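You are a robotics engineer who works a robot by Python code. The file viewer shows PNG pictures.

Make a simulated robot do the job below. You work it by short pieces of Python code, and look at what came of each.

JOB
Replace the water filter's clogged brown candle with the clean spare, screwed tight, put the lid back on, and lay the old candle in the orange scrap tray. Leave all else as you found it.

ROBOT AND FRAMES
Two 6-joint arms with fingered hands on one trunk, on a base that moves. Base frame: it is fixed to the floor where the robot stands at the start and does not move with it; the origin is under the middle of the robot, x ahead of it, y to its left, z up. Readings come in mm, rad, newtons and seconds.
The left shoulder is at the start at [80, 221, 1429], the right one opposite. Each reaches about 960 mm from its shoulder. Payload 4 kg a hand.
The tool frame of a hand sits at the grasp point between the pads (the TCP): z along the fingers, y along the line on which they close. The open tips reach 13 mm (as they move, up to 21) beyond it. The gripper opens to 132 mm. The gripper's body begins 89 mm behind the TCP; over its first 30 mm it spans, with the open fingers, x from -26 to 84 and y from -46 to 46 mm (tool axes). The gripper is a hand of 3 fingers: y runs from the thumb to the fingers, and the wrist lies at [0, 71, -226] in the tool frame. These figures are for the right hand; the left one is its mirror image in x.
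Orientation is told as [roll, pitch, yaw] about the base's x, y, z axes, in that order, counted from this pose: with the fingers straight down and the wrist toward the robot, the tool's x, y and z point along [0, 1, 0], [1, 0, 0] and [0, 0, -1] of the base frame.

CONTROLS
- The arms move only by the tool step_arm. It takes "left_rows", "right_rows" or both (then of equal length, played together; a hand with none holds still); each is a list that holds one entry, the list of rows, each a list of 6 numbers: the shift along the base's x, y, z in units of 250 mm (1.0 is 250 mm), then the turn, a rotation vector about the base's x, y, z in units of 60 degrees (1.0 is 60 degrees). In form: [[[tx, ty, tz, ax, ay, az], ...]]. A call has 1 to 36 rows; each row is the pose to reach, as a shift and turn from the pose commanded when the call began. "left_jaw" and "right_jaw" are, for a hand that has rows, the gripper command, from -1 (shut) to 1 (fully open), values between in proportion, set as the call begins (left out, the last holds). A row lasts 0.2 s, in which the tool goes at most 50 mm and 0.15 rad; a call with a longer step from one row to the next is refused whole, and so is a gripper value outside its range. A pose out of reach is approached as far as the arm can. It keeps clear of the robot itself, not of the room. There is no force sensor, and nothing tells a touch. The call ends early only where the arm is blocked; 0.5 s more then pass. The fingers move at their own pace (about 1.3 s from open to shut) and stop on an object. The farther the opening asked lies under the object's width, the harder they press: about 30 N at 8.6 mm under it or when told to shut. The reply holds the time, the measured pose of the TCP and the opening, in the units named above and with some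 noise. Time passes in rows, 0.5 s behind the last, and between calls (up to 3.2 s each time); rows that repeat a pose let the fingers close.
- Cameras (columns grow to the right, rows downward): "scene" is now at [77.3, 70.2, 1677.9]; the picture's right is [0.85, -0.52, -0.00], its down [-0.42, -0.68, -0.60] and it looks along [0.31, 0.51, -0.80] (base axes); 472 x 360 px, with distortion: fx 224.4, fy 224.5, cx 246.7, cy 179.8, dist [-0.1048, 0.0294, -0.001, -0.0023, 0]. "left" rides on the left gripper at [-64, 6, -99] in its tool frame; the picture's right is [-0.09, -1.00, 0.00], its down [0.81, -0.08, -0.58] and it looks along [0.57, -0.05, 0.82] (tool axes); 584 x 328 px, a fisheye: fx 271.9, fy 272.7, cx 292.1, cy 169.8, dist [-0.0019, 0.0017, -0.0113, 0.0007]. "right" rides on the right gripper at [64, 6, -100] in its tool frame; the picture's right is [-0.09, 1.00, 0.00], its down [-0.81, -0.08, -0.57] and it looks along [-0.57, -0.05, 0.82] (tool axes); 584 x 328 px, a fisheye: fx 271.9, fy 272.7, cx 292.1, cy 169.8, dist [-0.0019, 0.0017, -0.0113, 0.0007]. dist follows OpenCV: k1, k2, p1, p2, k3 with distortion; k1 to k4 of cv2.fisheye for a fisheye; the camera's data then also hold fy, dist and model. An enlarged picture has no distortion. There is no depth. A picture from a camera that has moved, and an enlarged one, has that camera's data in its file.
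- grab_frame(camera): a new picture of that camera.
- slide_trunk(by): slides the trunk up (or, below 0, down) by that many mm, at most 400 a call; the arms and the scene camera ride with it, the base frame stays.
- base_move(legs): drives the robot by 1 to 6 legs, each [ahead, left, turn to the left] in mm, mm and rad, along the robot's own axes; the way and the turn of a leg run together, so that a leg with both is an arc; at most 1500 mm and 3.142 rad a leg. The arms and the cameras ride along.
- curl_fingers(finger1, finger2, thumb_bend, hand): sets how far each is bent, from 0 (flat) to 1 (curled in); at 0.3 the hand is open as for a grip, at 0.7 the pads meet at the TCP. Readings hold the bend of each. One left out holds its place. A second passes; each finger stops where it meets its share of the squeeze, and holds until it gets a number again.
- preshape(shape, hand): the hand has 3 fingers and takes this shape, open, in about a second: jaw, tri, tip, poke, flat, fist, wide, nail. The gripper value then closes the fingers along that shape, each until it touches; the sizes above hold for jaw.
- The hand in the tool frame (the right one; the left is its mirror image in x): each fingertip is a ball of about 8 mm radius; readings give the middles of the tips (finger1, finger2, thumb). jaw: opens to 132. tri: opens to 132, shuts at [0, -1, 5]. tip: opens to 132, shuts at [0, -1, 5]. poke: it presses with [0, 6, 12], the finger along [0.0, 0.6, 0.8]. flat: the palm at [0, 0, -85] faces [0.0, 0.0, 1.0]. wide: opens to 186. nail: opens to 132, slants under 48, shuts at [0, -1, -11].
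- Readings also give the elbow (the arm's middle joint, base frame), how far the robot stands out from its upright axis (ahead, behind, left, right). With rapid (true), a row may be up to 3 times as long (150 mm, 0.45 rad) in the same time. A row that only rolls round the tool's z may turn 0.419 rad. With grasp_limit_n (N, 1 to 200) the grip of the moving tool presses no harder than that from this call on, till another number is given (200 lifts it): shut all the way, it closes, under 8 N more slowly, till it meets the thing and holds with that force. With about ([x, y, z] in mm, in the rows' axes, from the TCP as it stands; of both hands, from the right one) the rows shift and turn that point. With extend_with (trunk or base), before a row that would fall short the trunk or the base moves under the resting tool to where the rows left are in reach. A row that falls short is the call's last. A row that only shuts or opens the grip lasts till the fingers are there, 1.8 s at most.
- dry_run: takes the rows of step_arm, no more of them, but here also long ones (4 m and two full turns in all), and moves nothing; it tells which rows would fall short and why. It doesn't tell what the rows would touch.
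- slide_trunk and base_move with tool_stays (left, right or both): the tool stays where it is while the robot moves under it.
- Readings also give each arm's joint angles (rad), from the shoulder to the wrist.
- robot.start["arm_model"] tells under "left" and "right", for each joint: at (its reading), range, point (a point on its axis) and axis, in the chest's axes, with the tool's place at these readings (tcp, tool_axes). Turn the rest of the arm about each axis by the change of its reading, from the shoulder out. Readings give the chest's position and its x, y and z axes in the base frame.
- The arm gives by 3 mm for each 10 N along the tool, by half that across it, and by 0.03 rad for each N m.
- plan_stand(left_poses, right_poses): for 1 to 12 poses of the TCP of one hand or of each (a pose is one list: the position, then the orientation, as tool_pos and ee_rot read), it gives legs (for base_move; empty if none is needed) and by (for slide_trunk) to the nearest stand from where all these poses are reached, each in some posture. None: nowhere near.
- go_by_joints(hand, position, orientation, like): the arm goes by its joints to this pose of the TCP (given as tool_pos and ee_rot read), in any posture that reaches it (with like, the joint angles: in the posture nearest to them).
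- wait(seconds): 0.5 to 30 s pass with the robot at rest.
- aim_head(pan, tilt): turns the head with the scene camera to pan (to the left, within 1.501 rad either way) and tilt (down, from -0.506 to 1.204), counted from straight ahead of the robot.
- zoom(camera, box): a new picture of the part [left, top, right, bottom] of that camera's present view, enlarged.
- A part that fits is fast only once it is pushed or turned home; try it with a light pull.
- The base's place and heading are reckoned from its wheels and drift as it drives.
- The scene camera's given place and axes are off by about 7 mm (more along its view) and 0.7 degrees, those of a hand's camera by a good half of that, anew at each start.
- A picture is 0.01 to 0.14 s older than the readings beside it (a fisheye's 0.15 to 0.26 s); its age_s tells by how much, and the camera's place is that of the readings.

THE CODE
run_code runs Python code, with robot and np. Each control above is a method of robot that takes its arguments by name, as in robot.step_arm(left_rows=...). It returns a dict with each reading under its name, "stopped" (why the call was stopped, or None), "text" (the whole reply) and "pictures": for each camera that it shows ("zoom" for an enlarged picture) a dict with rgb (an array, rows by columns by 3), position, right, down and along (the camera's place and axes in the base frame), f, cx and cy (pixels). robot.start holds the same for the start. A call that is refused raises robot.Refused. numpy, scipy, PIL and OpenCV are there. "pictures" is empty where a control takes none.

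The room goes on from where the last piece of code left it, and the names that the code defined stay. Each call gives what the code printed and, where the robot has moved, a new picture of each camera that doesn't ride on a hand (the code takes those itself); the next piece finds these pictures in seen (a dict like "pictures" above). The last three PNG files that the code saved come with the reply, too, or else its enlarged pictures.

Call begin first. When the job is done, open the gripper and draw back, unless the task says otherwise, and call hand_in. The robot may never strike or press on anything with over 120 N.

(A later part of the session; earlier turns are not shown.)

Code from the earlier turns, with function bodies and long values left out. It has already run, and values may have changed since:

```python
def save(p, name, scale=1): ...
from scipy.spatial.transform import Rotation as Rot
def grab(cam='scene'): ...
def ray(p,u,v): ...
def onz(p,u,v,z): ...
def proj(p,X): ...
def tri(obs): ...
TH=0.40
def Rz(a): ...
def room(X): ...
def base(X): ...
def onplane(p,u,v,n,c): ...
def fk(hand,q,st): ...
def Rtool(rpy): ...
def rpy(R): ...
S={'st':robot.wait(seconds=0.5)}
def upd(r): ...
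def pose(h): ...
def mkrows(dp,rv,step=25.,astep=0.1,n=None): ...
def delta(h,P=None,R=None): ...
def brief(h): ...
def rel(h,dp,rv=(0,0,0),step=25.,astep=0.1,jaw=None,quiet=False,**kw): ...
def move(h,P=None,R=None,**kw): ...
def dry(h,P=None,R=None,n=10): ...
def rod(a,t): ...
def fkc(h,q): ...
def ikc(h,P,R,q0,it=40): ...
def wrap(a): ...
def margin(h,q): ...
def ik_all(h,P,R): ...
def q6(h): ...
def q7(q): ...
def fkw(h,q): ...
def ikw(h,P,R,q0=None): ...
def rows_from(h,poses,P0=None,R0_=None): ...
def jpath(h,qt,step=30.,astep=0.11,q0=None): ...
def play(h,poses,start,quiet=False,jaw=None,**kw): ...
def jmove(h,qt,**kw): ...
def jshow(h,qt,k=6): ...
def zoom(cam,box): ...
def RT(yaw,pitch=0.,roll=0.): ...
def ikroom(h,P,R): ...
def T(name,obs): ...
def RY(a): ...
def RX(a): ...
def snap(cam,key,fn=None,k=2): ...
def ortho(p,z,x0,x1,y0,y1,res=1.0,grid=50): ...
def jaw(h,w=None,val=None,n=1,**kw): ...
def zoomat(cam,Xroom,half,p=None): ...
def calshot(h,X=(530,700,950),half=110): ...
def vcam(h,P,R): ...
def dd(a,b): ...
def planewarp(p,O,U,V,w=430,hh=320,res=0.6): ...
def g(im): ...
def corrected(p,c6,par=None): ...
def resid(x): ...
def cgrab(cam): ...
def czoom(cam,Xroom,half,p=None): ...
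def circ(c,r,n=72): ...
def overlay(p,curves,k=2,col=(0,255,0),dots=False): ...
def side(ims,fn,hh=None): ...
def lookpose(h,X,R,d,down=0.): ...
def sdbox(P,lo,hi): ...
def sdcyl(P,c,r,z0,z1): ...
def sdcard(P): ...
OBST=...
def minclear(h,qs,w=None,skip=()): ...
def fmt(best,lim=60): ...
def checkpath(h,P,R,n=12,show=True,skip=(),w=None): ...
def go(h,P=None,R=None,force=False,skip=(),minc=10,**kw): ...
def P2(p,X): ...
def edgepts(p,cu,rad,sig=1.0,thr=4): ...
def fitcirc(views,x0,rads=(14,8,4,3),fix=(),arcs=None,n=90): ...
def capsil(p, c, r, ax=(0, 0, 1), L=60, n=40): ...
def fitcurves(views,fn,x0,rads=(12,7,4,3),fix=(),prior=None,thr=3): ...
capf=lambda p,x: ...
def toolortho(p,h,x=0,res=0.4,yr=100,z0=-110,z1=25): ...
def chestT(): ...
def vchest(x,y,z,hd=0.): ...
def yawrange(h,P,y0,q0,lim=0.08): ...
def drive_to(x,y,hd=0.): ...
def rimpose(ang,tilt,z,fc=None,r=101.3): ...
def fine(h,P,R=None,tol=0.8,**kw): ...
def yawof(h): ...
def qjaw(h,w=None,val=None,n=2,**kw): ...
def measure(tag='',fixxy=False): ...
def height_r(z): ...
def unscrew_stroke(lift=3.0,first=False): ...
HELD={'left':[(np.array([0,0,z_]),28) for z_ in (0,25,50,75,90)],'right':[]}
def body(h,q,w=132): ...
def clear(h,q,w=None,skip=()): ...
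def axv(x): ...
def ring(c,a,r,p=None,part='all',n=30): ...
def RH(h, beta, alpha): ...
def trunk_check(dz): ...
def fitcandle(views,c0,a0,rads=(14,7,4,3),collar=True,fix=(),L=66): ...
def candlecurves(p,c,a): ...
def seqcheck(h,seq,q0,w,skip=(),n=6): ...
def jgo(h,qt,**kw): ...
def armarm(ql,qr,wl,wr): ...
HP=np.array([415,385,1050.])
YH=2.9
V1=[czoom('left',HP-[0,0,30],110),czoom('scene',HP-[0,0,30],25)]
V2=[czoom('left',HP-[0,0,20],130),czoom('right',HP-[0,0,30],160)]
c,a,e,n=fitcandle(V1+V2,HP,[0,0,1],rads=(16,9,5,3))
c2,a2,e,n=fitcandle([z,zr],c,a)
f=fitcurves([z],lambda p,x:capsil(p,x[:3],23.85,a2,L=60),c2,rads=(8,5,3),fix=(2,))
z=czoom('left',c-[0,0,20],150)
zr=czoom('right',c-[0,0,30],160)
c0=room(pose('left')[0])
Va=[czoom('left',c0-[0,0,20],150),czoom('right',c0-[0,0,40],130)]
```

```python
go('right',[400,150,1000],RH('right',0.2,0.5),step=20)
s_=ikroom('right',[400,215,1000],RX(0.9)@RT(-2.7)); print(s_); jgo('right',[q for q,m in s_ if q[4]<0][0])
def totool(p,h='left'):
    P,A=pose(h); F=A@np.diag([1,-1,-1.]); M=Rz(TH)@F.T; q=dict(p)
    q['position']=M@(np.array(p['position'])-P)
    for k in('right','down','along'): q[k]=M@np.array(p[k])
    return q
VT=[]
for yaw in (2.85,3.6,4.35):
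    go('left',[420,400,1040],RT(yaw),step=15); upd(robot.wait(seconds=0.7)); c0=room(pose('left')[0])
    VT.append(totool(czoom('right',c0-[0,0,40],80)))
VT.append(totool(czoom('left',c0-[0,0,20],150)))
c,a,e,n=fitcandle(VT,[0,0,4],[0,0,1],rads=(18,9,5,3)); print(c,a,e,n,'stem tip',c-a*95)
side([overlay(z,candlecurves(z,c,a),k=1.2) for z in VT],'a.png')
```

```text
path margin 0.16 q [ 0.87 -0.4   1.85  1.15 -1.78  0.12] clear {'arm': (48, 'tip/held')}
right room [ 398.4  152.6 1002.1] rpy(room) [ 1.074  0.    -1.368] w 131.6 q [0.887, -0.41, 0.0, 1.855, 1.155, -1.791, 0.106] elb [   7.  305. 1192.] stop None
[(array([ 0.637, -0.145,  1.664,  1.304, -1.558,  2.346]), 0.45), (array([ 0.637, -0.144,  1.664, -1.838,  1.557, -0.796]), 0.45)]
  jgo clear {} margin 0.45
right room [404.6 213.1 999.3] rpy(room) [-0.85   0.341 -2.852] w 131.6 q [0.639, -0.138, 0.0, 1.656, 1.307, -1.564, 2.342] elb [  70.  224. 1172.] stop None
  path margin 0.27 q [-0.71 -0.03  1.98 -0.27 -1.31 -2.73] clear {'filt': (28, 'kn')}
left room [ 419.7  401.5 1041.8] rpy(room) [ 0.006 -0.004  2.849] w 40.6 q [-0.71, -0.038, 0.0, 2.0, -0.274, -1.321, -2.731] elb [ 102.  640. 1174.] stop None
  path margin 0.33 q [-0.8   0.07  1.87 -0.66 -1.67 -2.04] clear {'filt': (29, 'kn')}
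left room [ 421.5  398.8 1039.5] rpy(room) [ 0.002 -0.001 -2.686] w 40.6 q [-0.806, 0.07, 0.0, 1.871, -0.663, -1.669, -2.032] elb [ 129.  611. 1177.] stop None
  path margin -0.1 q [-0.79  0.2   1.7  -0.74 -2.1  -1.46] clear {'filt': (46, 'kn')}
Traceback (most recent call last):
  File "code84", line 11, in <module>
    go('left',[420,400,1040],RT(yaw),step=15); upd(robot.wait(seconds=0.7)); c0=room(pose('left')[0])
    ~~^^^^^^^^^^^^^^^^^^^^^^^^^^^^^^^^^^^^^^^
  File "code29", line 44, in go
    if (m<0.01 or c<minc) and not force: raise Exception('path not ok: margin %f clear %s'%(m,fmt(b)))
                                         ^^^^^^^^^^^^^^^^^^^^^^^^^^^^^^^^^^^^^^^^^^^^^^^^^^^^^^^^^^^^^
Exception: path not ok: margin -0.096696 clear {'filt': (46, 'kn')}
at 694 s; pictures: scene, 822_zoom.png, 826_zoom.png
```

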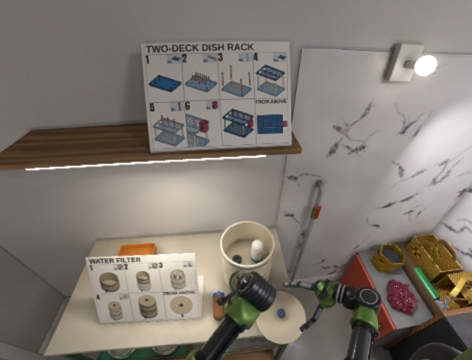

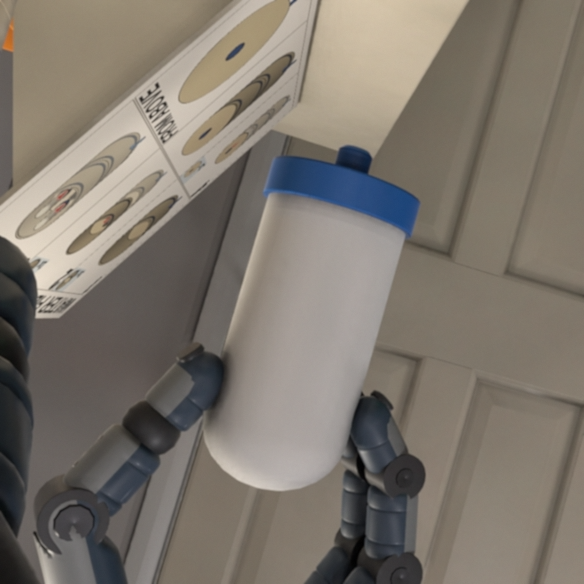

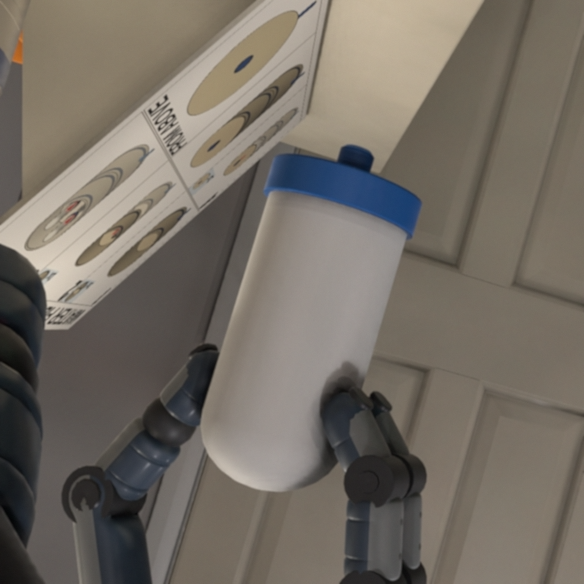

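```python
go('left',[420,400,1030],RT(4.1),step=15); upd(robot.wait(seconds=0.7)); c0=room(pose('left')[0])
VT.append(totool(czoom('right',c0-[0,0,40],80)))
VT.append(totool(czoom('left',c0-[0,0,20],150)))
c,a,e,n=fitcandle(VT,[0,0,4],[0,0,1],rads=(18,9,5,3)); print(c,a,e,n,'stem tip',c-a*95)
CL=c*[1,-1,-1]; AL=a*[1,-1,-1]
side([overlay(z,candlecurves(z,c,a),k=1.2) for z in VT],'a.png')
```

```text
path margin 0.07 q [-0.8   0.15  1.74 -0.74 -1.94 -1.63] clear {'filt': (45, 'kn')}
left room [ 419.6  401.1 1030.1] rpy(room) [-0.004  0.002 -2.179] w 40.8 q [-0.81, 0.15, 0.0, 1.744, -0.747, -1.953, -1.627] elb [ 147.  590. 1182.] stop None
[ 2.068 -0.249  2.624] [ 0.029 -0.019  0.999] 0.87 [78, 76, 72, 78] stem tip [ -0.713   1.537 -92.318]
at 697 s; pictures: scene, a.png
```

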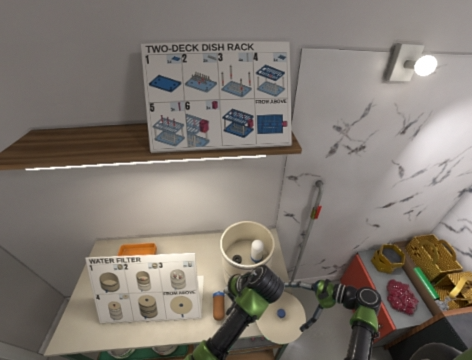

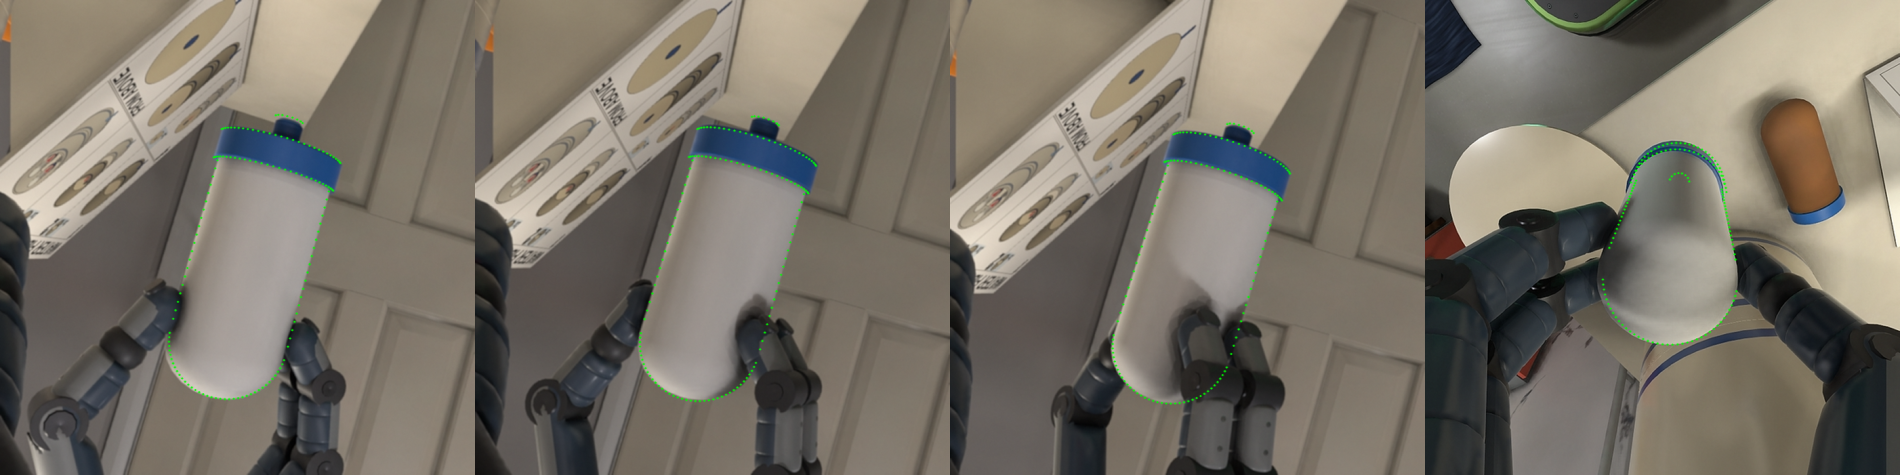

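```python
go('left',[420,440,1060],RT(3.4),step=20)
go('left',[440,480,1195],RT(3.3),step=20)
jaw('right',100)
jgo('right',[0.45,0.12,2.08,0.82,-1.8,1.6])
upd(robot.slide_trunk(by=14)); drive_to(0,584); drive_to(58,584); brief('left'); brief('right')
robot.aim_head(pan=-0.3,tilt=1.0)
K=[628,395,967]; V=[]
for P,R in (([655,350,1150],RY(-0.3)@RT(-2.0)),([640,395,1150],RY(-0.25)@RX(-0.25)@RT(-2.1))):
    go('right',P,R); upd(robot.wait(seconds=0.7)); V.append(czoom('right',K,50)); V.append(czoom('right',[628,360,1050],160))
side([z['rgb'] for z in V],'a.png')
```

```text
path margin 0.09 q [-0.7  -0.02  2.03 -0.56 -1.57 -2.3 ] clear {'filt': (56, 'kn')}
left room [ 420.   435.7 1060. ] rpy(room) [ 0.004  0.003 -2.884] w 40.8 q [-0.719, -0.023, 0.0, 2.039, -0.567, -1.574, -2.286] elb [ 103.  636. 1171.] stop None
  path margin 0.16 q [-0.56  0.15  2.29 -0.46 -1.85 -2.67] clear {'filt': (57, 'kn')}
left room [ 439.9  482.5 1194.1] rpy(room) [-0.002  0.001 -2.979] w 40.8 q [-0.569, 0.143, 0.0, 2.302, -0.471, -1.855, -2.676] elb [ 161.  611. 1181.] stop None
right w 99.4 bend [0.4, 0.4, 0.39] tips [[12.4, 58.3, 5.0], [-12.2, 58.2, 4.2], [0.4, -59.3, 3.2]] None
  jgo clear {} margin 0.21
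right room [ 537.2   92.8 1150.2] rpy(room) [ 0.442  0.03  -1.857] w 99.9 q [0.45, 0.113, 0.0, 2.091, 0.817, -1.803, 1.606] elb [ 153.  180. 1178.] stop None
stopped None base [  3. 581.   0.] -0.018 chest [   2.  577. 1561.]
stopped None base [ 53. 582.   0.] -0.017 chest [  54.  584. 1560.]
left room [ 488.   629.9 1210.6] rpy(room) [ 0.     0.002 -2.983] w 40.8 q [-0.569, 0.145, 0.0, 2.311, -0.471, -1.866, -2.677] elb [ 214.  756. 1193.] stop None
right room [ 584.5  238.1 1165.4] rpy(room) [ 0.443  0.031 -1.858] w 99.9 q [0.452, 0.117, 0.0, 2.096, 0.82, -1.808, 1.613] elb [ 202.  327. 1192.] stop None
  path margin 0.22 q [ 0.16  0.25  1.88  0.72 -1.6   1.95] clear {'shelf': (58, 'wrist'), 'filt': (43, 'tip')}
right room [ 657.9  350.2 1148.1] rpy(room) [ 0.275  0.123 -1.982] w 99.9 q [0.161, 0.241, 0.0, 1.895, 0.717, -1.602, 1.951] elb [ 253.  341. 1205.] stop None
  path margin 0.41 q [-0.09  0.21  1.97  0.31 -1.56  2.18] clear {'shelf': (57, 'wrist'), 'filt': (43, 'tip')}
right room [ 639.4  396.2 1152. ] rpy(room) [ 0.344 -0.08  -2.155] w 99.9 q [-0.089, 0.206, 0.0, 1.986, 0.307, -1.562, 2.19] elb [ 246.  372. 1202.] stop None
at 718 s; pictures: scene, a.png
```

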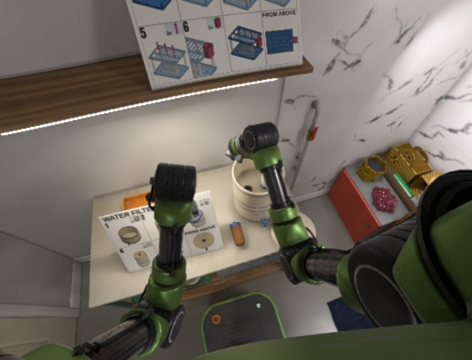

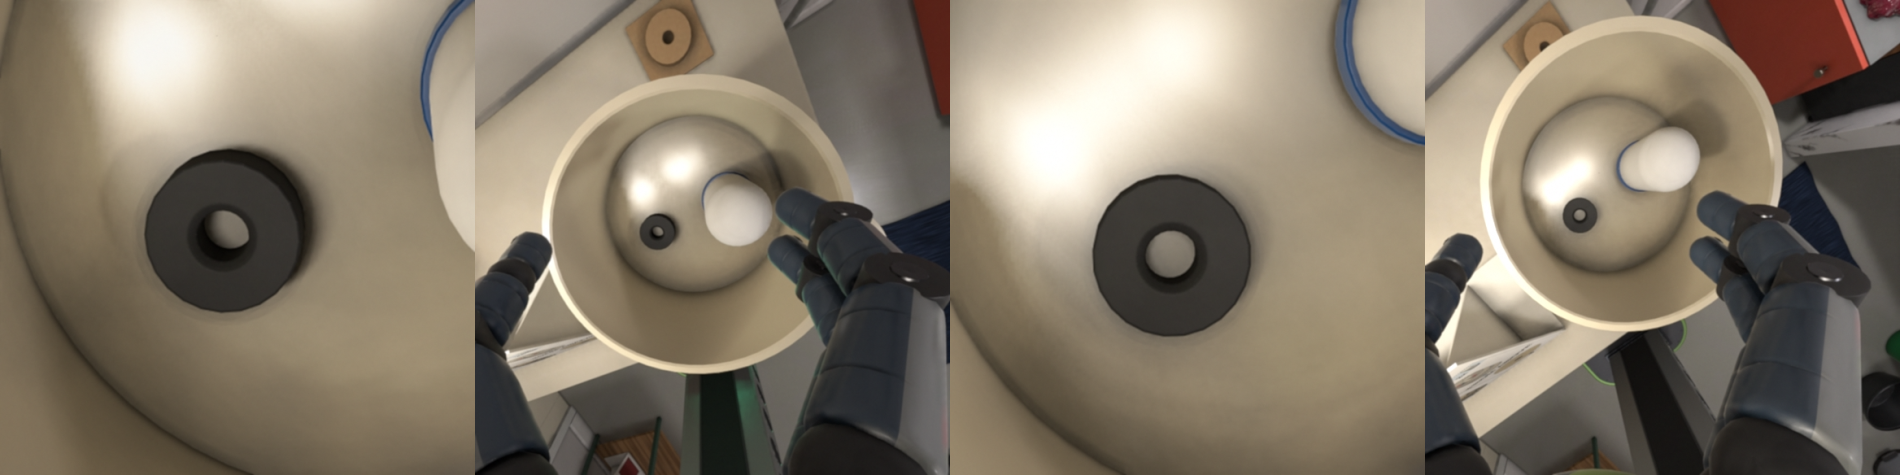

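```python
k=475/584
print(room(onz(V[0],222/k,236/k,967)),room(onz(V[2],(1171-950)/k,257/k,967)))
g0=room(onz(V[2],(1171-950)/k,257/k,967))
sk=fitcirc([V[2]],[g0[0],g0[1],967,20.4],rads=(8,4,3),fix=(2,)); print(sk)
print(fitcirc([V[2]],[g0[0],g0[1],967,9],rads=(5,3),fix=(2,)))
rim3=fitcirc([V[1],V[3]],[g0[0]+0.7,g0[1]-42,1080.3,97.5],rads=(8,5,3),fix=(2,)); print(rim3)
wf=fitcurves([V[1],V[3]],lambda p,x:capsil(p,x[:3],23.85,L=20)[:1],[g0[0]+1,g0[1]-84,1049],rads=(8,5,3),fix=(2,)); print(wf)
side([overlay(V[2],[circ(sk[0][:3],sk[0][3])],k=1.2),overlay(V[3],[circ(rim3[0][:3],rim3[0][3])]+capsil(V[3],wf[0],23.85)[:1],k=1.2)],'a.png')
```

```text
[631.18  397.316 967.   ] [629.889 399.703 967.   ]
(array([629.807, 399.664, 967.   ,  19.751]), 0.44, [90])
(array([629.671, 399.748, 967.   ,   8.82 ]), 0.21, [90])
(array([ 630.468,  358.181, 1080.3  ,   97.187]), 0.87, [80, 80])
(array([ 631.169,  315.917, 1049.   ]), 0.62, [40, 40])
at 718 s; pictures: a.png
```

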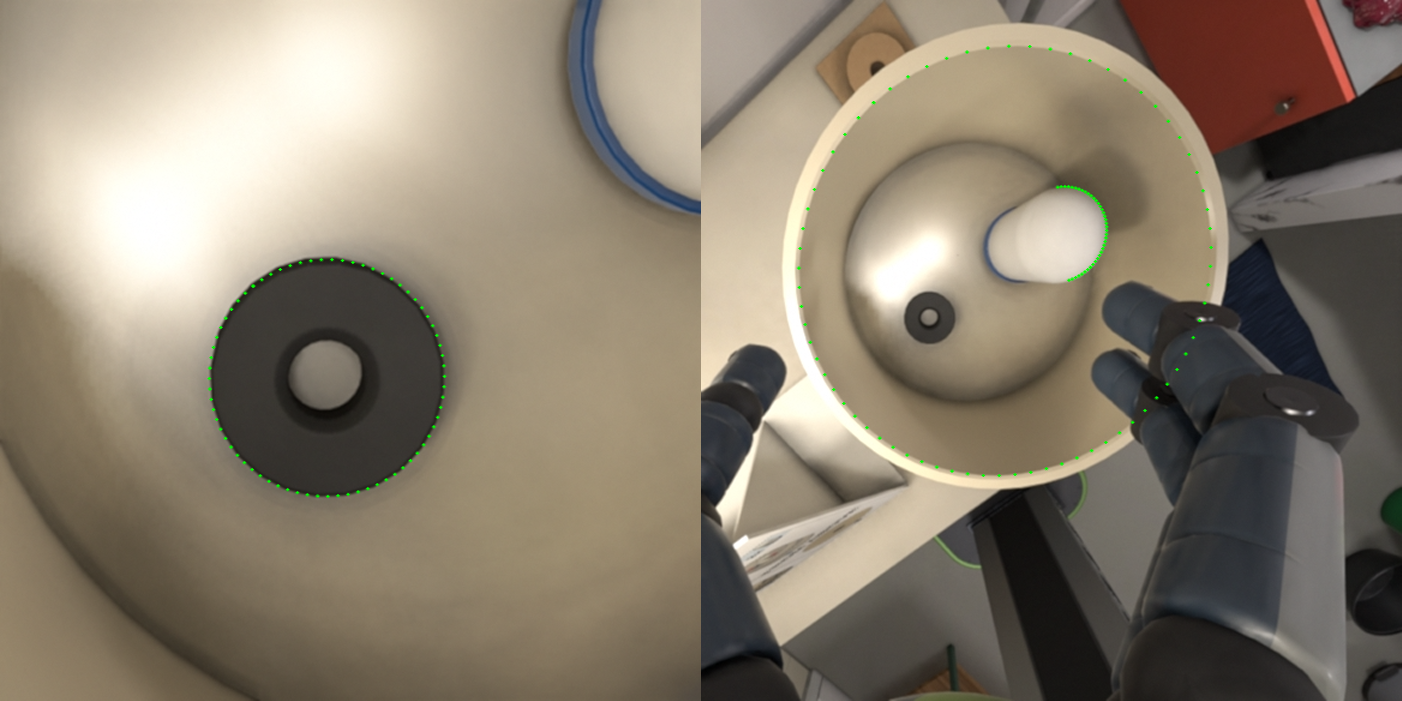

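```python
FC=np.array([630.4,358.1]); BR=np.array([629.8,399.8]); OBST['filt']=lambda P:sdcyl(P,FC,105,797,1083)
Pp,Rp=rimpose(-1.75,-0.4,1073)
go('right',Pp+[-5,-15,70],Rp); jaw('right',32)
fine('right',Pp+[0,0,35],Rp,skip=('filt',)); fine('right',Pp,Rp,skip=('filt',),step=6)
jaw('right',val=-1,n=3,grasp_limit_n=7); jaw('right',val=-1,n=3,grasp_limit_n=30); brief('right')
go('left',[615,425,1200],RT(3.3),step=20,minc=8); upd(robot.wait(seconds=0.7))
zl=czoom('left',[*BR,965],50); sl_=fitcirc([zl],[*BR,965,19.9],rads=(16,8,4,3),fix=(2,3)); print(sl_)
zl2=czoom('left',[*FC,1060],160); print(fitcirc([zl2],[*FC,1080.3,97.3],rads=(8,4,3),fix=(2,3)))
side([overlay(zl,[circ(sl_[0][:3],19.9)],k=1.2),overlay(zl2,[circ([*FC,1080.3],97.3)],k=1.2)],'a.png')
```

```text
path margin 0.17 q [ 0.41  0.19  1.95  0.8  -1.84  1.53] clear {'filt': (48, 'tip')}
right room [ 608.2  241.9 1142.6] rpy(room) [ 0.403  0.002 -1.746] w 99.9 q [0.424, 0.183, 0.0, 1.958, 0.813, -1.848, 1.518] elb [ 225.  320. 1200.] stop None
right w 31.1 bend [0.61, 0.61, 0.6] tips [[12.0, 22.0, 5.2], [-11.8, 24.5, 4.7], [0.2, -24.0, 4.3]] None
right room [ 612.8  260.1 1107.5] rpy(room) [ 0.399 -0.004 -1.753] w 32.0 q [0.374, 0.14, 0.0, 1.906, 0.773, -1.751, 1.482] elb [ 215.  329. 1193.] stop None
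right room [ 612.2  258.6 1072.6] rpy(room) [ 0.408  0.005 -1.752] w 32.0 q [0.382, 0.108, 0.0, 1.834, 0.773, -1.676, 1.403] elb [ 202.  333. 1194.] stop None
right w 2.2 bend [0.69, 0.68, 0.71] tips [[12.2, 9.1, 5.2], [-12.4, 10.7, 5.1], [0.3, -8.7, 4.3]] None
right w 3.1 bend [0.69, 0.69, 0.73] tips [[11.4, 9.0, 4.6], [-11.8, 10.2, 4.9], [-0.3, -6.8, 2.5]] None
right room [ 613.8  256.6 1072. ] rpy(room) [ 0.404  0.004 -1.755] w 3.1 q [0.382, 0.108, 0.0, 1.833, 0.771, -1.674, 1.403] elb [ 202.  333. 1194.] stop None
  path margin 0.16 q [-0.74  0.63  1.48 -0.53 -1.63 -2.39] clear {'shelf': (40, 'flange'), 'card': (58, 'held'), 'filt': (21, 'held')}
left room [ 612.7  426.7 1199.5] rpy(room) [ 0.001 -0.002 -2.982] w 41.4 q [-0.75, 0.62, 0.0, 1.511, -0.539, -1.646, -2.396] elb [ 316.  632. 1278.] stop None
(array([632.069, 399.276, 965.   ,  19.9  ]), 1.81, [29])
(array([ 630.452,  355.505, 1080.3  ,   97.3  ]), 0.73, [72])
at 736 s; pictures: scene, a.png
```

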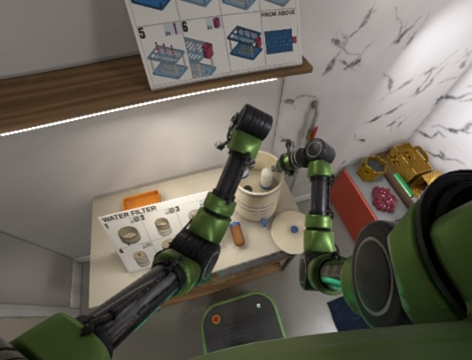

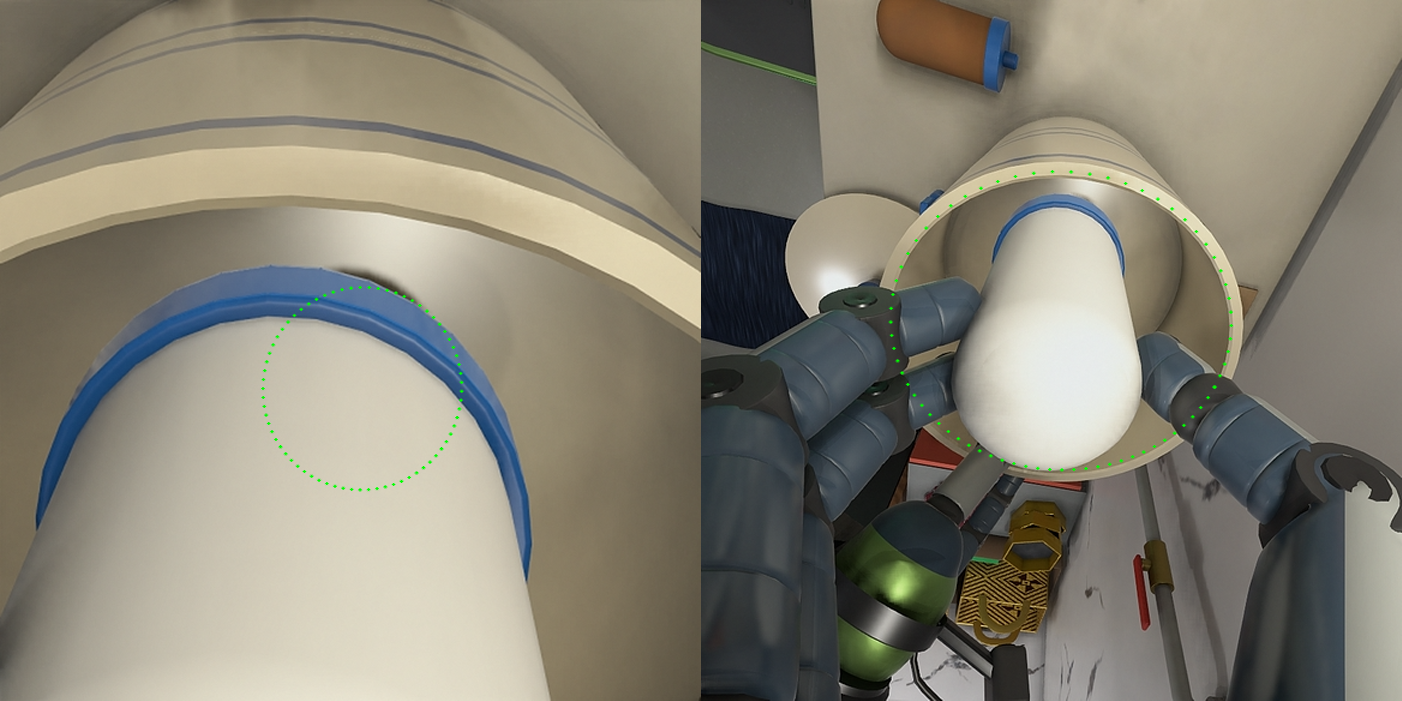

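```python
go('left',[622,370,1196],RT(3.3),step=15,minc=8); upd(robot.wait(seconds=0.7))
zl=czoom('left',[*BR,965],50); sl_=fitcirc([zl],[*BR,965,19.9],rads=(16,8,4,3),fix=(2,3)); print(sl_)
zl2=czoom('left',[*FC,1060],160); print(fitcirc([zl2],[*FC,1080.3,97.3],rads=(8,4,3),fix=(2,3)))
zr=czoom('right',[630,330,1050],140); print(fitcurves([zr],lambda p,x:capsil(p,x[:3],23.85,L=40),[631,315.9,1049],rads=(8,5,3),fix=(2,)))
print('socket z by two hands',fitcirc([zl,V[2]],[*BR,965,19.9],rads=(10,5,3)))
side([overlay(zl,[circ(sl_[0][:3],19.9)],k=1.2),overlay(zl2,[circ([*FC,1080.3],97.3)],k=1.2)],'a.png')
```

```text
path margin 0.37 q [-0.8   0.75  1.26 -0.56 -1.57 -2.29] clear {'shelf': (38, 'flange'), 'filt': (16, 'held'), 'arm': (14, 'held/kn')}
left room [ 622.5  369.1 1195.3] rpy(room) [-0.003  0.004 -2.983] w 41.0 q [-0.81, 0.744, 0.0, 1.271, -0.569, -1.573, -2.292] elb [ 328.  598. 1310.] stop None
(array([629.672, 397.624, 965.   ,  19.9  ]), 0.94, [90])
(array([ 630.559,  357.842, 1080.3  ,   97.3  ]), 1.0, [67])
(array([ 630.826,  315.13 , 1049.   ]), 0.21, [80])
socket z by two hands (array([630.124, 399.18 , 970.047,  19.77 ]), 1.03, [74, 90])
at 738 s; pictures: scene, a.png
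```

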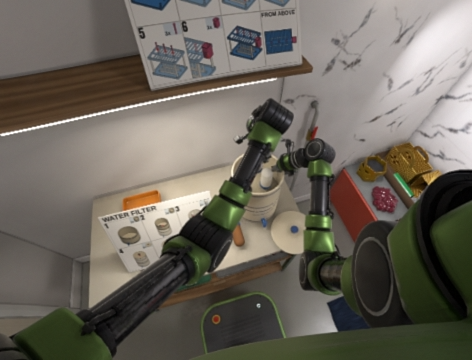

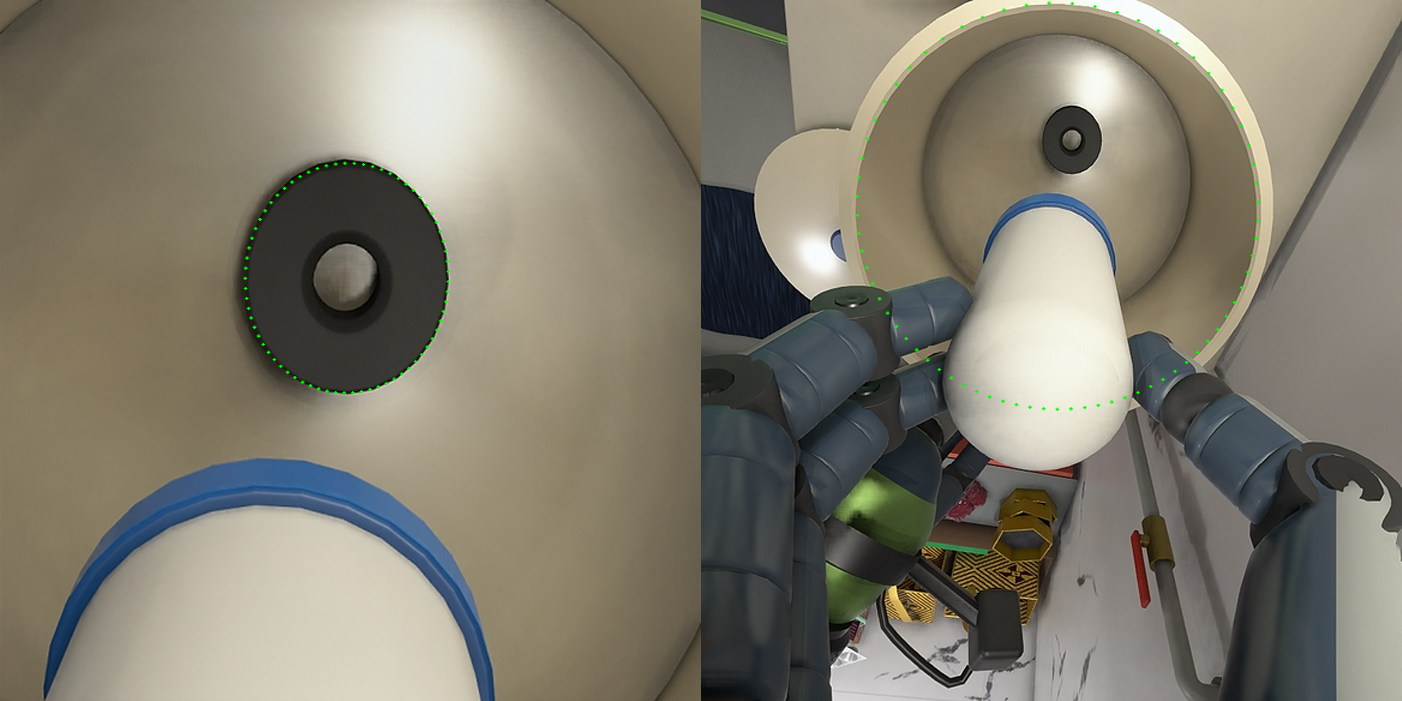

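```python
BR=np.array([629.7,398.5])
def candlepose(cz,yaw,xy=None):
    xy=BR if xy is None else xy
    R=RT(yaw); v=R@AL; ax=np.cross(v,[0,0,1.]); R=Rot.from_rotvec(ax).as_matrix()@R
    return np.array([xy[0],xy[1],cz])-room(R@CL),R
P_,R_=candlepose(1195,3.5); go('left',P_,R_,skip=('filt',),step=10)
P_,R_=candlepose(1100,3.7); go('left',P_,R_,skip=('filt',),step=12)
P_,R_=candlepose(1070,3.7); fine('left',P_,R_,skip=('filt',),step=6,tol=0.6)
def look(c0):
    return [czoom('right',[*BR,c0-15],90),czoom('left',[*BR,c0-30],140)]
Vw=look(1070); c,a,e,n=fitcandle(Vw,[*BR,1070],[0,0,1],rads=(12,7,4,3),L=55); print(c,a,e,n,'stem',c-a*95)
side([overlay(z,candlecurves(z,c,a)+[circ([*BR,967],20)],k=1.4) for z in Vw],'a.png')
```

```text
path margin 0.36 q [-0.76  0.72  1.31 -0.59 -1.65 -2.16] clear {'shelf': (30, 'wrist'), 'arm': (15, 'held/kn')}
left room [ 628.4  400.6 1191.6] rpy(room) [ 0.029 -0.017 -2.784] w 41.0 q [-0.766, 0.71, 0.0, 1.328, -0.599, -1.663, -2.168] elb [ 332.  613. 1301.] stop None
  path margin 0.36 q [-0.77  0.69  1.07 -0.65 -1.55 -1.85] clear {'shelf': (32, 'wrist'), 'arm': (20, 'kn/kn')}
left room [ 629.2  401.4 1098.5] rpy(room) [ 0.032 -0.017 -2.583] w 41.0 q [-0.773, 0.679, 0.0, 1.105, -0.654, -1.569, -1.859] elb [ 325.  614. 1293.] stop None
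left room [ 628.9  401.8 1068.4] rpy(room) [ 0.029 -0.017 -2.585] w 41.0 q [-0.773, 0.674, 0.0, 1.023, -0.656, -1.503, -1.808] elb [ 321.  618. 1292.] stop None
[ 628.828  399.432 1073.081] [-0.004  0.029  1.   ] 0.5 [79, 80] stem [629.22  396.669 978.122]
at 745 s; pictures: scene, a.png
```

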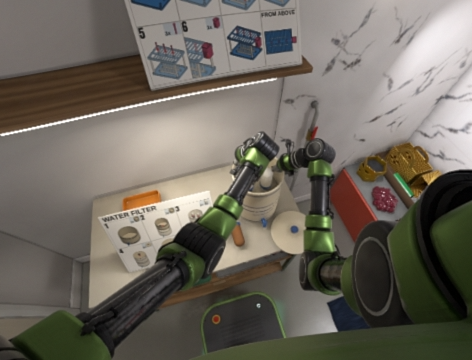

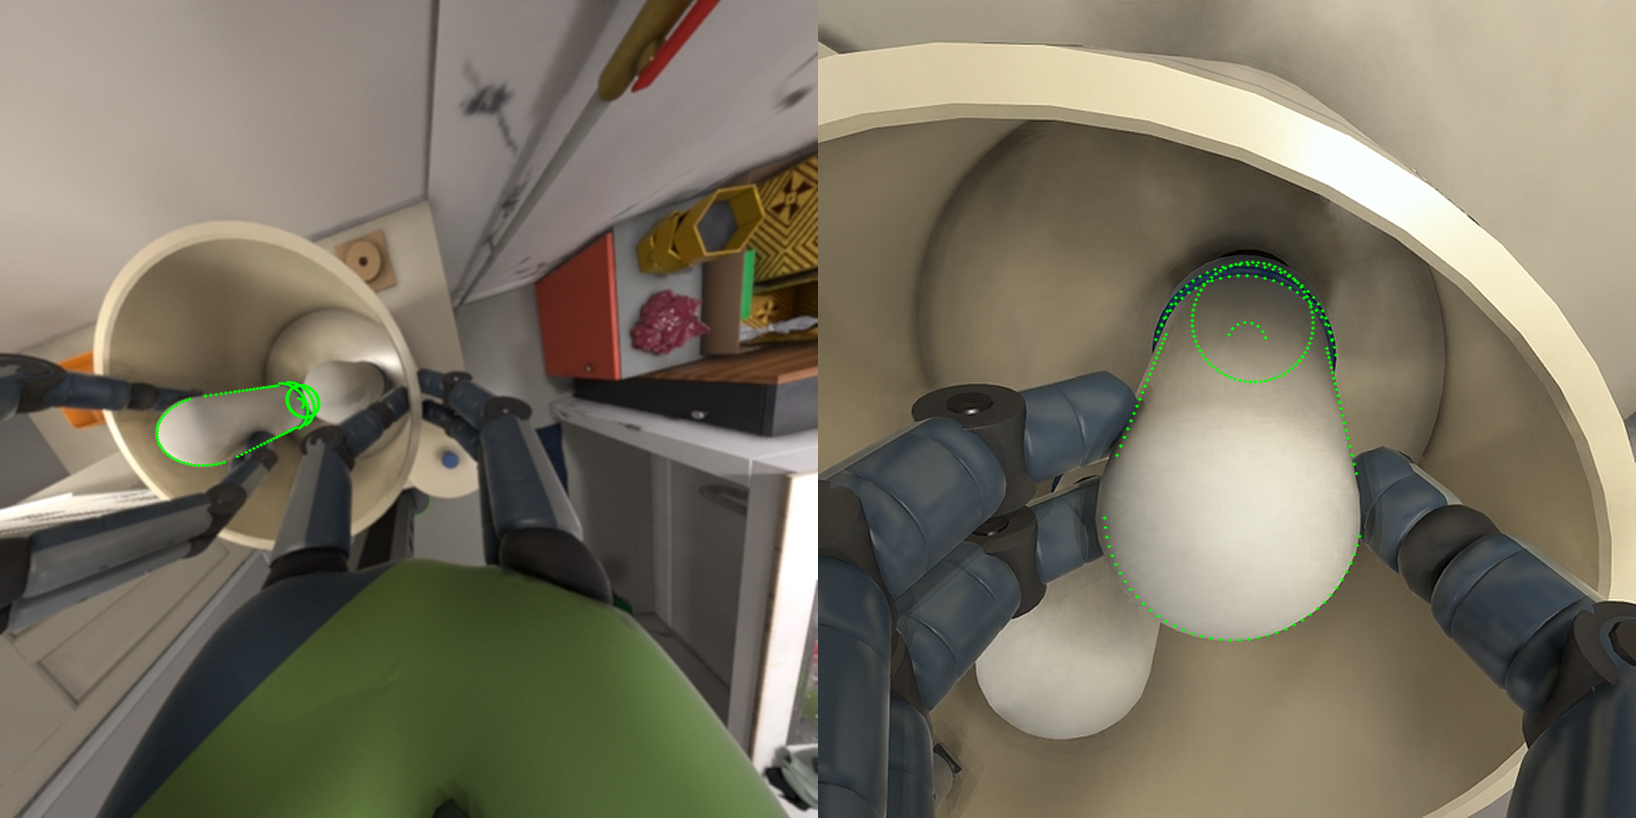

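```python
z=czoom('left',[*BR,992],42)
P,A=pose('left'); cN=room(P+A@CL); aN=room(A@AL); print('in-hand model',cN,aN,cN-aN*95)
side([overlay(z,[ring(cN-aN*70,aN,26,z,'near'),ring(cN-aN*82,aN,26,z,'near'),ring(np.array([*BR,967]),[0,0,1.],20,z,'near'),ring(np.array([*BR,959]),[0,0,1.],20,z,'near')],k=1.6),overlay(z,[],k=1.6)],'a.png')
```

```text
in-hand model [ 629.796  400.009 1071.087] [-0.001 -0.001  1.   ] [629.927 400.122 976.087]
at 745 s; pictures: a.png
```

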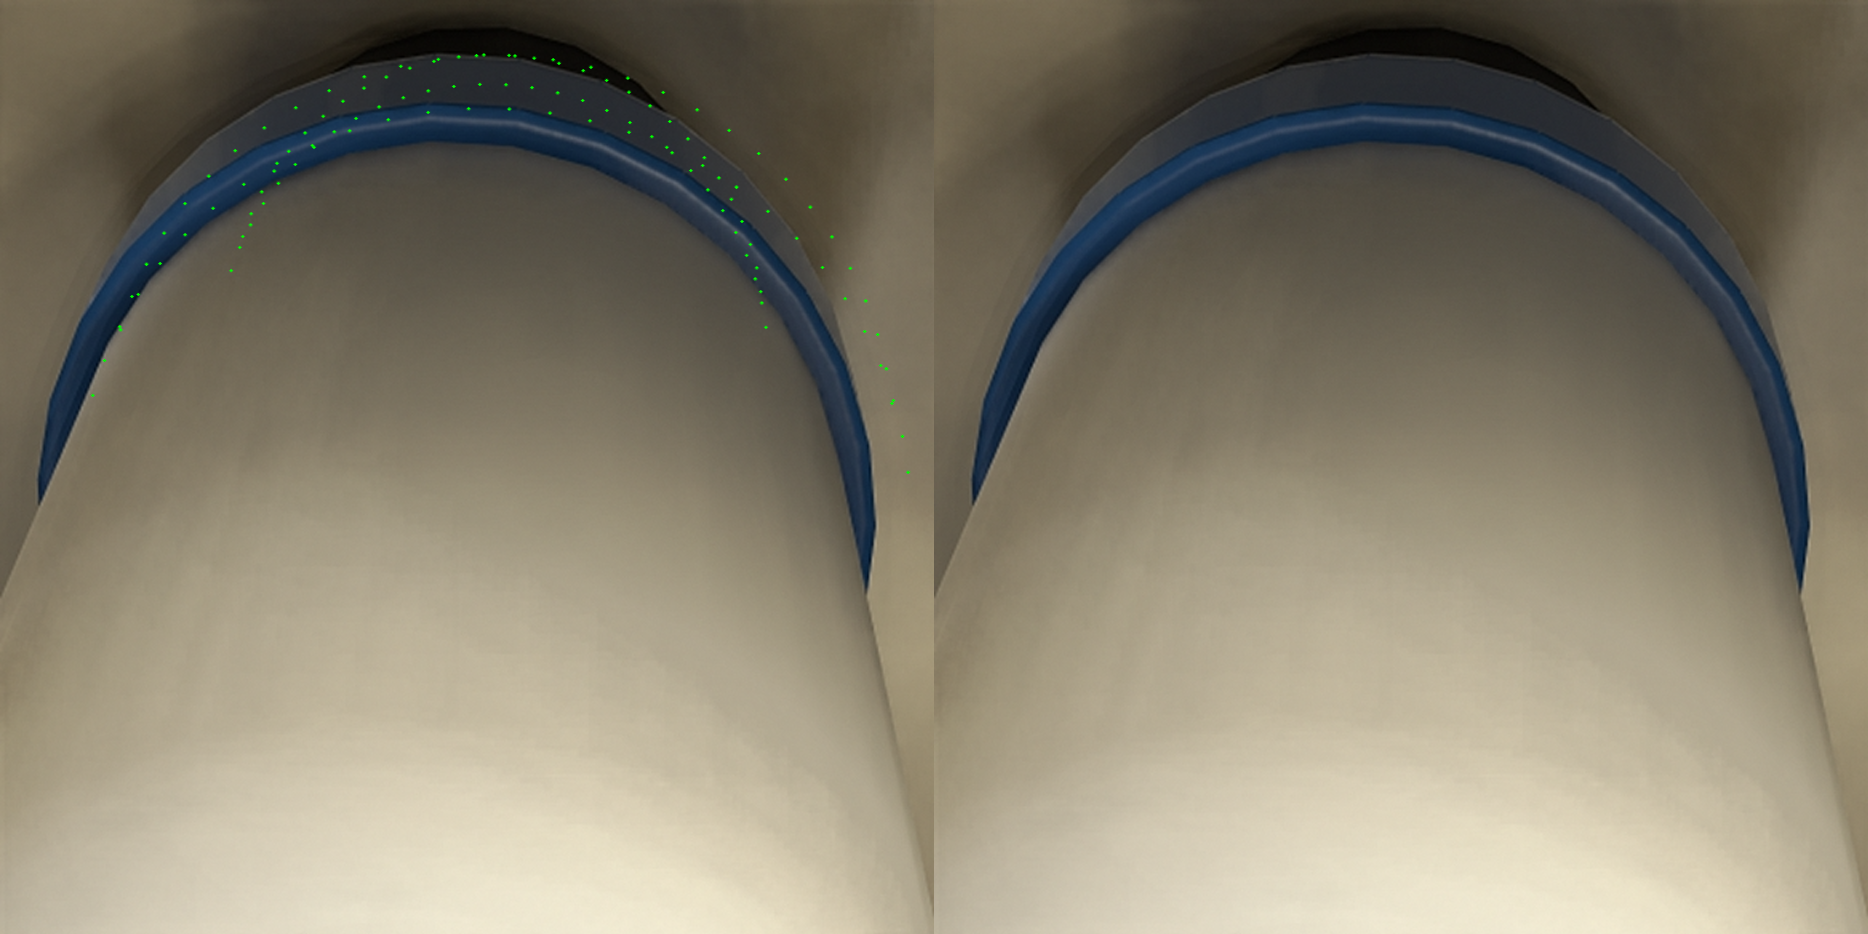

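```python
def height_r(z,z0=1052):
    f=fitcurves([z],lambda p,x:capsil(p,x[:3],x[3],L=35)[:1],[*BR,z0,23.85],rads=(14,6,3),fix=(1,3))
    def rimarc(p,x):
        a=np.linspace(1.35,2.0,30); return [np.stack([FC[0]+105*np.cos(a),FC[1]+105*np.sin(a),0*a+x[0]],1)]
    g_=fitcurves([z],rimarc,[1081.],rads=(8,4,3))
    return round(float(f[0][2]),2),round(float(g_[0][0]),2)
tot=0; ims=[]
for d in (6,4,4,3,3):
    r=rel('left',[0,0,-d],step=1.5,quiet=True); tot+=d; upd(robot.wait(seconds=0.5))
    zr=czoom('right',[*BR,1055],70); ims.append(zr['rgb'])
    print(tot,room(pose('left')[0]).round(1),height_r(zr,max(1055,1072-tot)),S['st']['left_fingertips'],r['stopped'])
z=czoom('left',[*BR,985],50)
side([ims[0],ims[-1],z['rgb']],'a.png')
```

```text
6 [ 629.7  401.1 1062.7] (1068.09, 1080.22) [[-11.9, 26.8, 4.3], [12.7, 27.6, 5.1], [-0.5, -27.6, 2.9]] None
10 [ 628.1  401.3 1057.6] (1065.04, 1080.22) [[-11.9, 26.8, 4.3], [12.7, 27.6, 5.1], [-0.5, -27.6, 2.9]] None
14 [ 628.2  401.1 1053.7] (1060.53, 1080.23) [[-11.9, 26.8, 4.3], [12.7, 27.6, 5.1], [-0.5, -27.6, 2.9]] None
17 [ 628.2  400.7 1051.7] (1058.51, 1080.24) [[-11.9, 26.8, 4.3], [12.7, 27.6, 5.1], [-0.5, -27.6, 2.9]] None
20 [ 629.5  399.8 1050. ] (1054.79, 1080.7) [[-11.9, 26.8, 4.3], [12.7, 27.6, 5.1], [-0.5, -27.6, 2.9]] None
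at 752 s; pictures: scene, a.png
```

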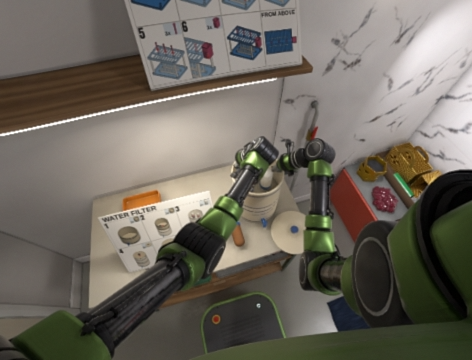

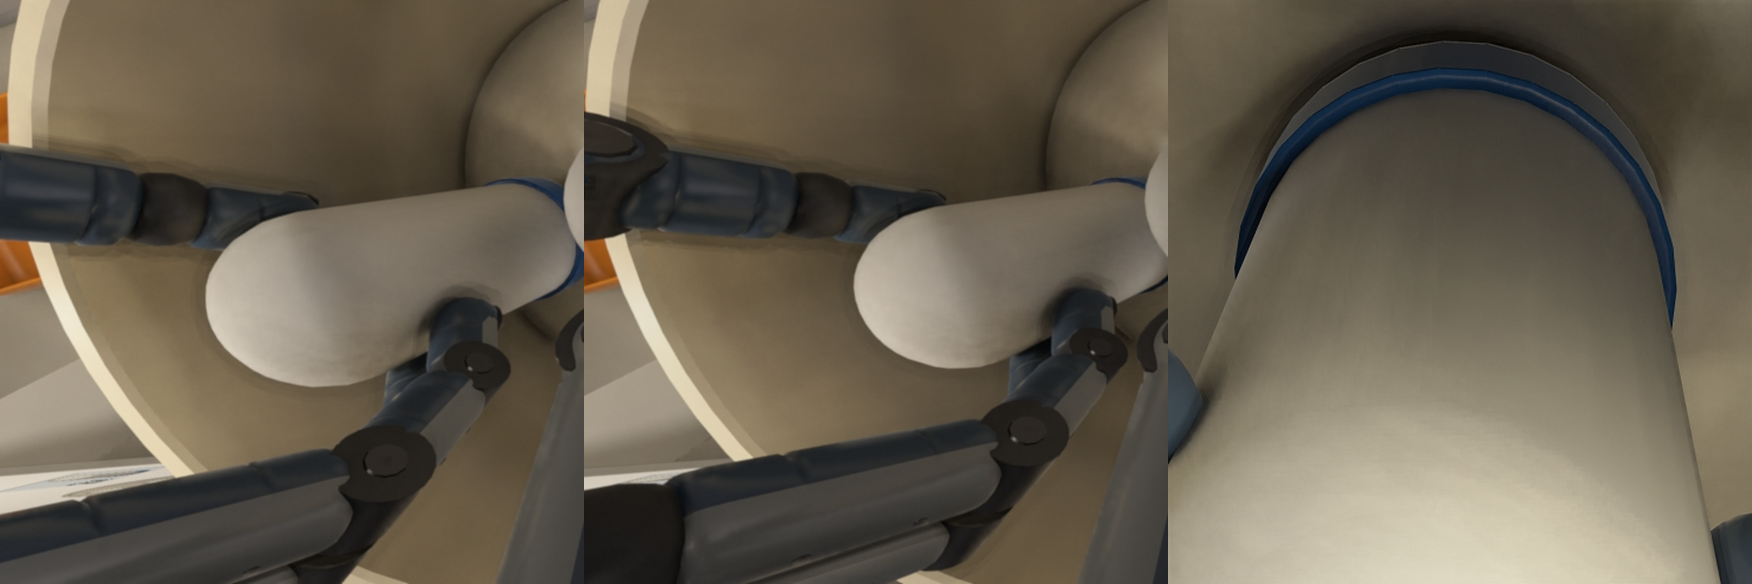

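```python
rel('left',[0,0,-1.5],quiet=True); zr=czoom('right',[*BR,1055],70); print(height_r(zr,1054))
P,A=pose('left'); ab=[float(v) for v in (A@CL)*[1,1,0]]
r=rel('left',[0,0,-0.5],[0,0,-0.85],astep=0.05,about=ab); print(r['left_fingertips'])
zr1=czoom('right',[*BR,1055],70); print('after turn',height_r(zr1,1054))
rel('left',[0,0,5],step=1.5); zr2=czoom('right',[*BR,1055],70); print('pulled',height_r(zr2,1054))
rel('left',[0,0,-4],step=1.5)
side([zr['rgb'],zr1['rgb'],zr2['rgb']],'a.png')
```

```text
(1054.78, 1080.67)
left room [ 629.5  399.9 1047.5] rpy(room) [ 0.027 -0.018  2.856] w 40.8 q [-0.71, 0.55, 0.0, 1.178, -0.283, -1.1, -2.648] elb [ 305.  652. 1259.] stop None
[[-11.9, 26.8, 4.3], [12.7, 27.6, 5.1], [-0.5, -27.6, 2.9]]
after turn (1054.74, 1080.87)
left room [ 629.1  400.1 1048. ] rpy(room) [ 0.027 -0.018  2.856] w 40.5 q [-0.71, 0.545, 0.0, 1.189, -0.281, -1.107, -2.649] elb [ 303.  655. 1260.] stop None
pulled (1054.64, 1080.89)
left room [ 629.2  400.1 1047.7] rpy(room) [ 0.028 -0.016  2.857] w 40.5 q [-0.709, 0.545, 0.0, 1.187, -0.281, -1.101, -2.649] elb [ 303.  655. 1260.] stop None
at 758 s; pictures: scene, a.png
```

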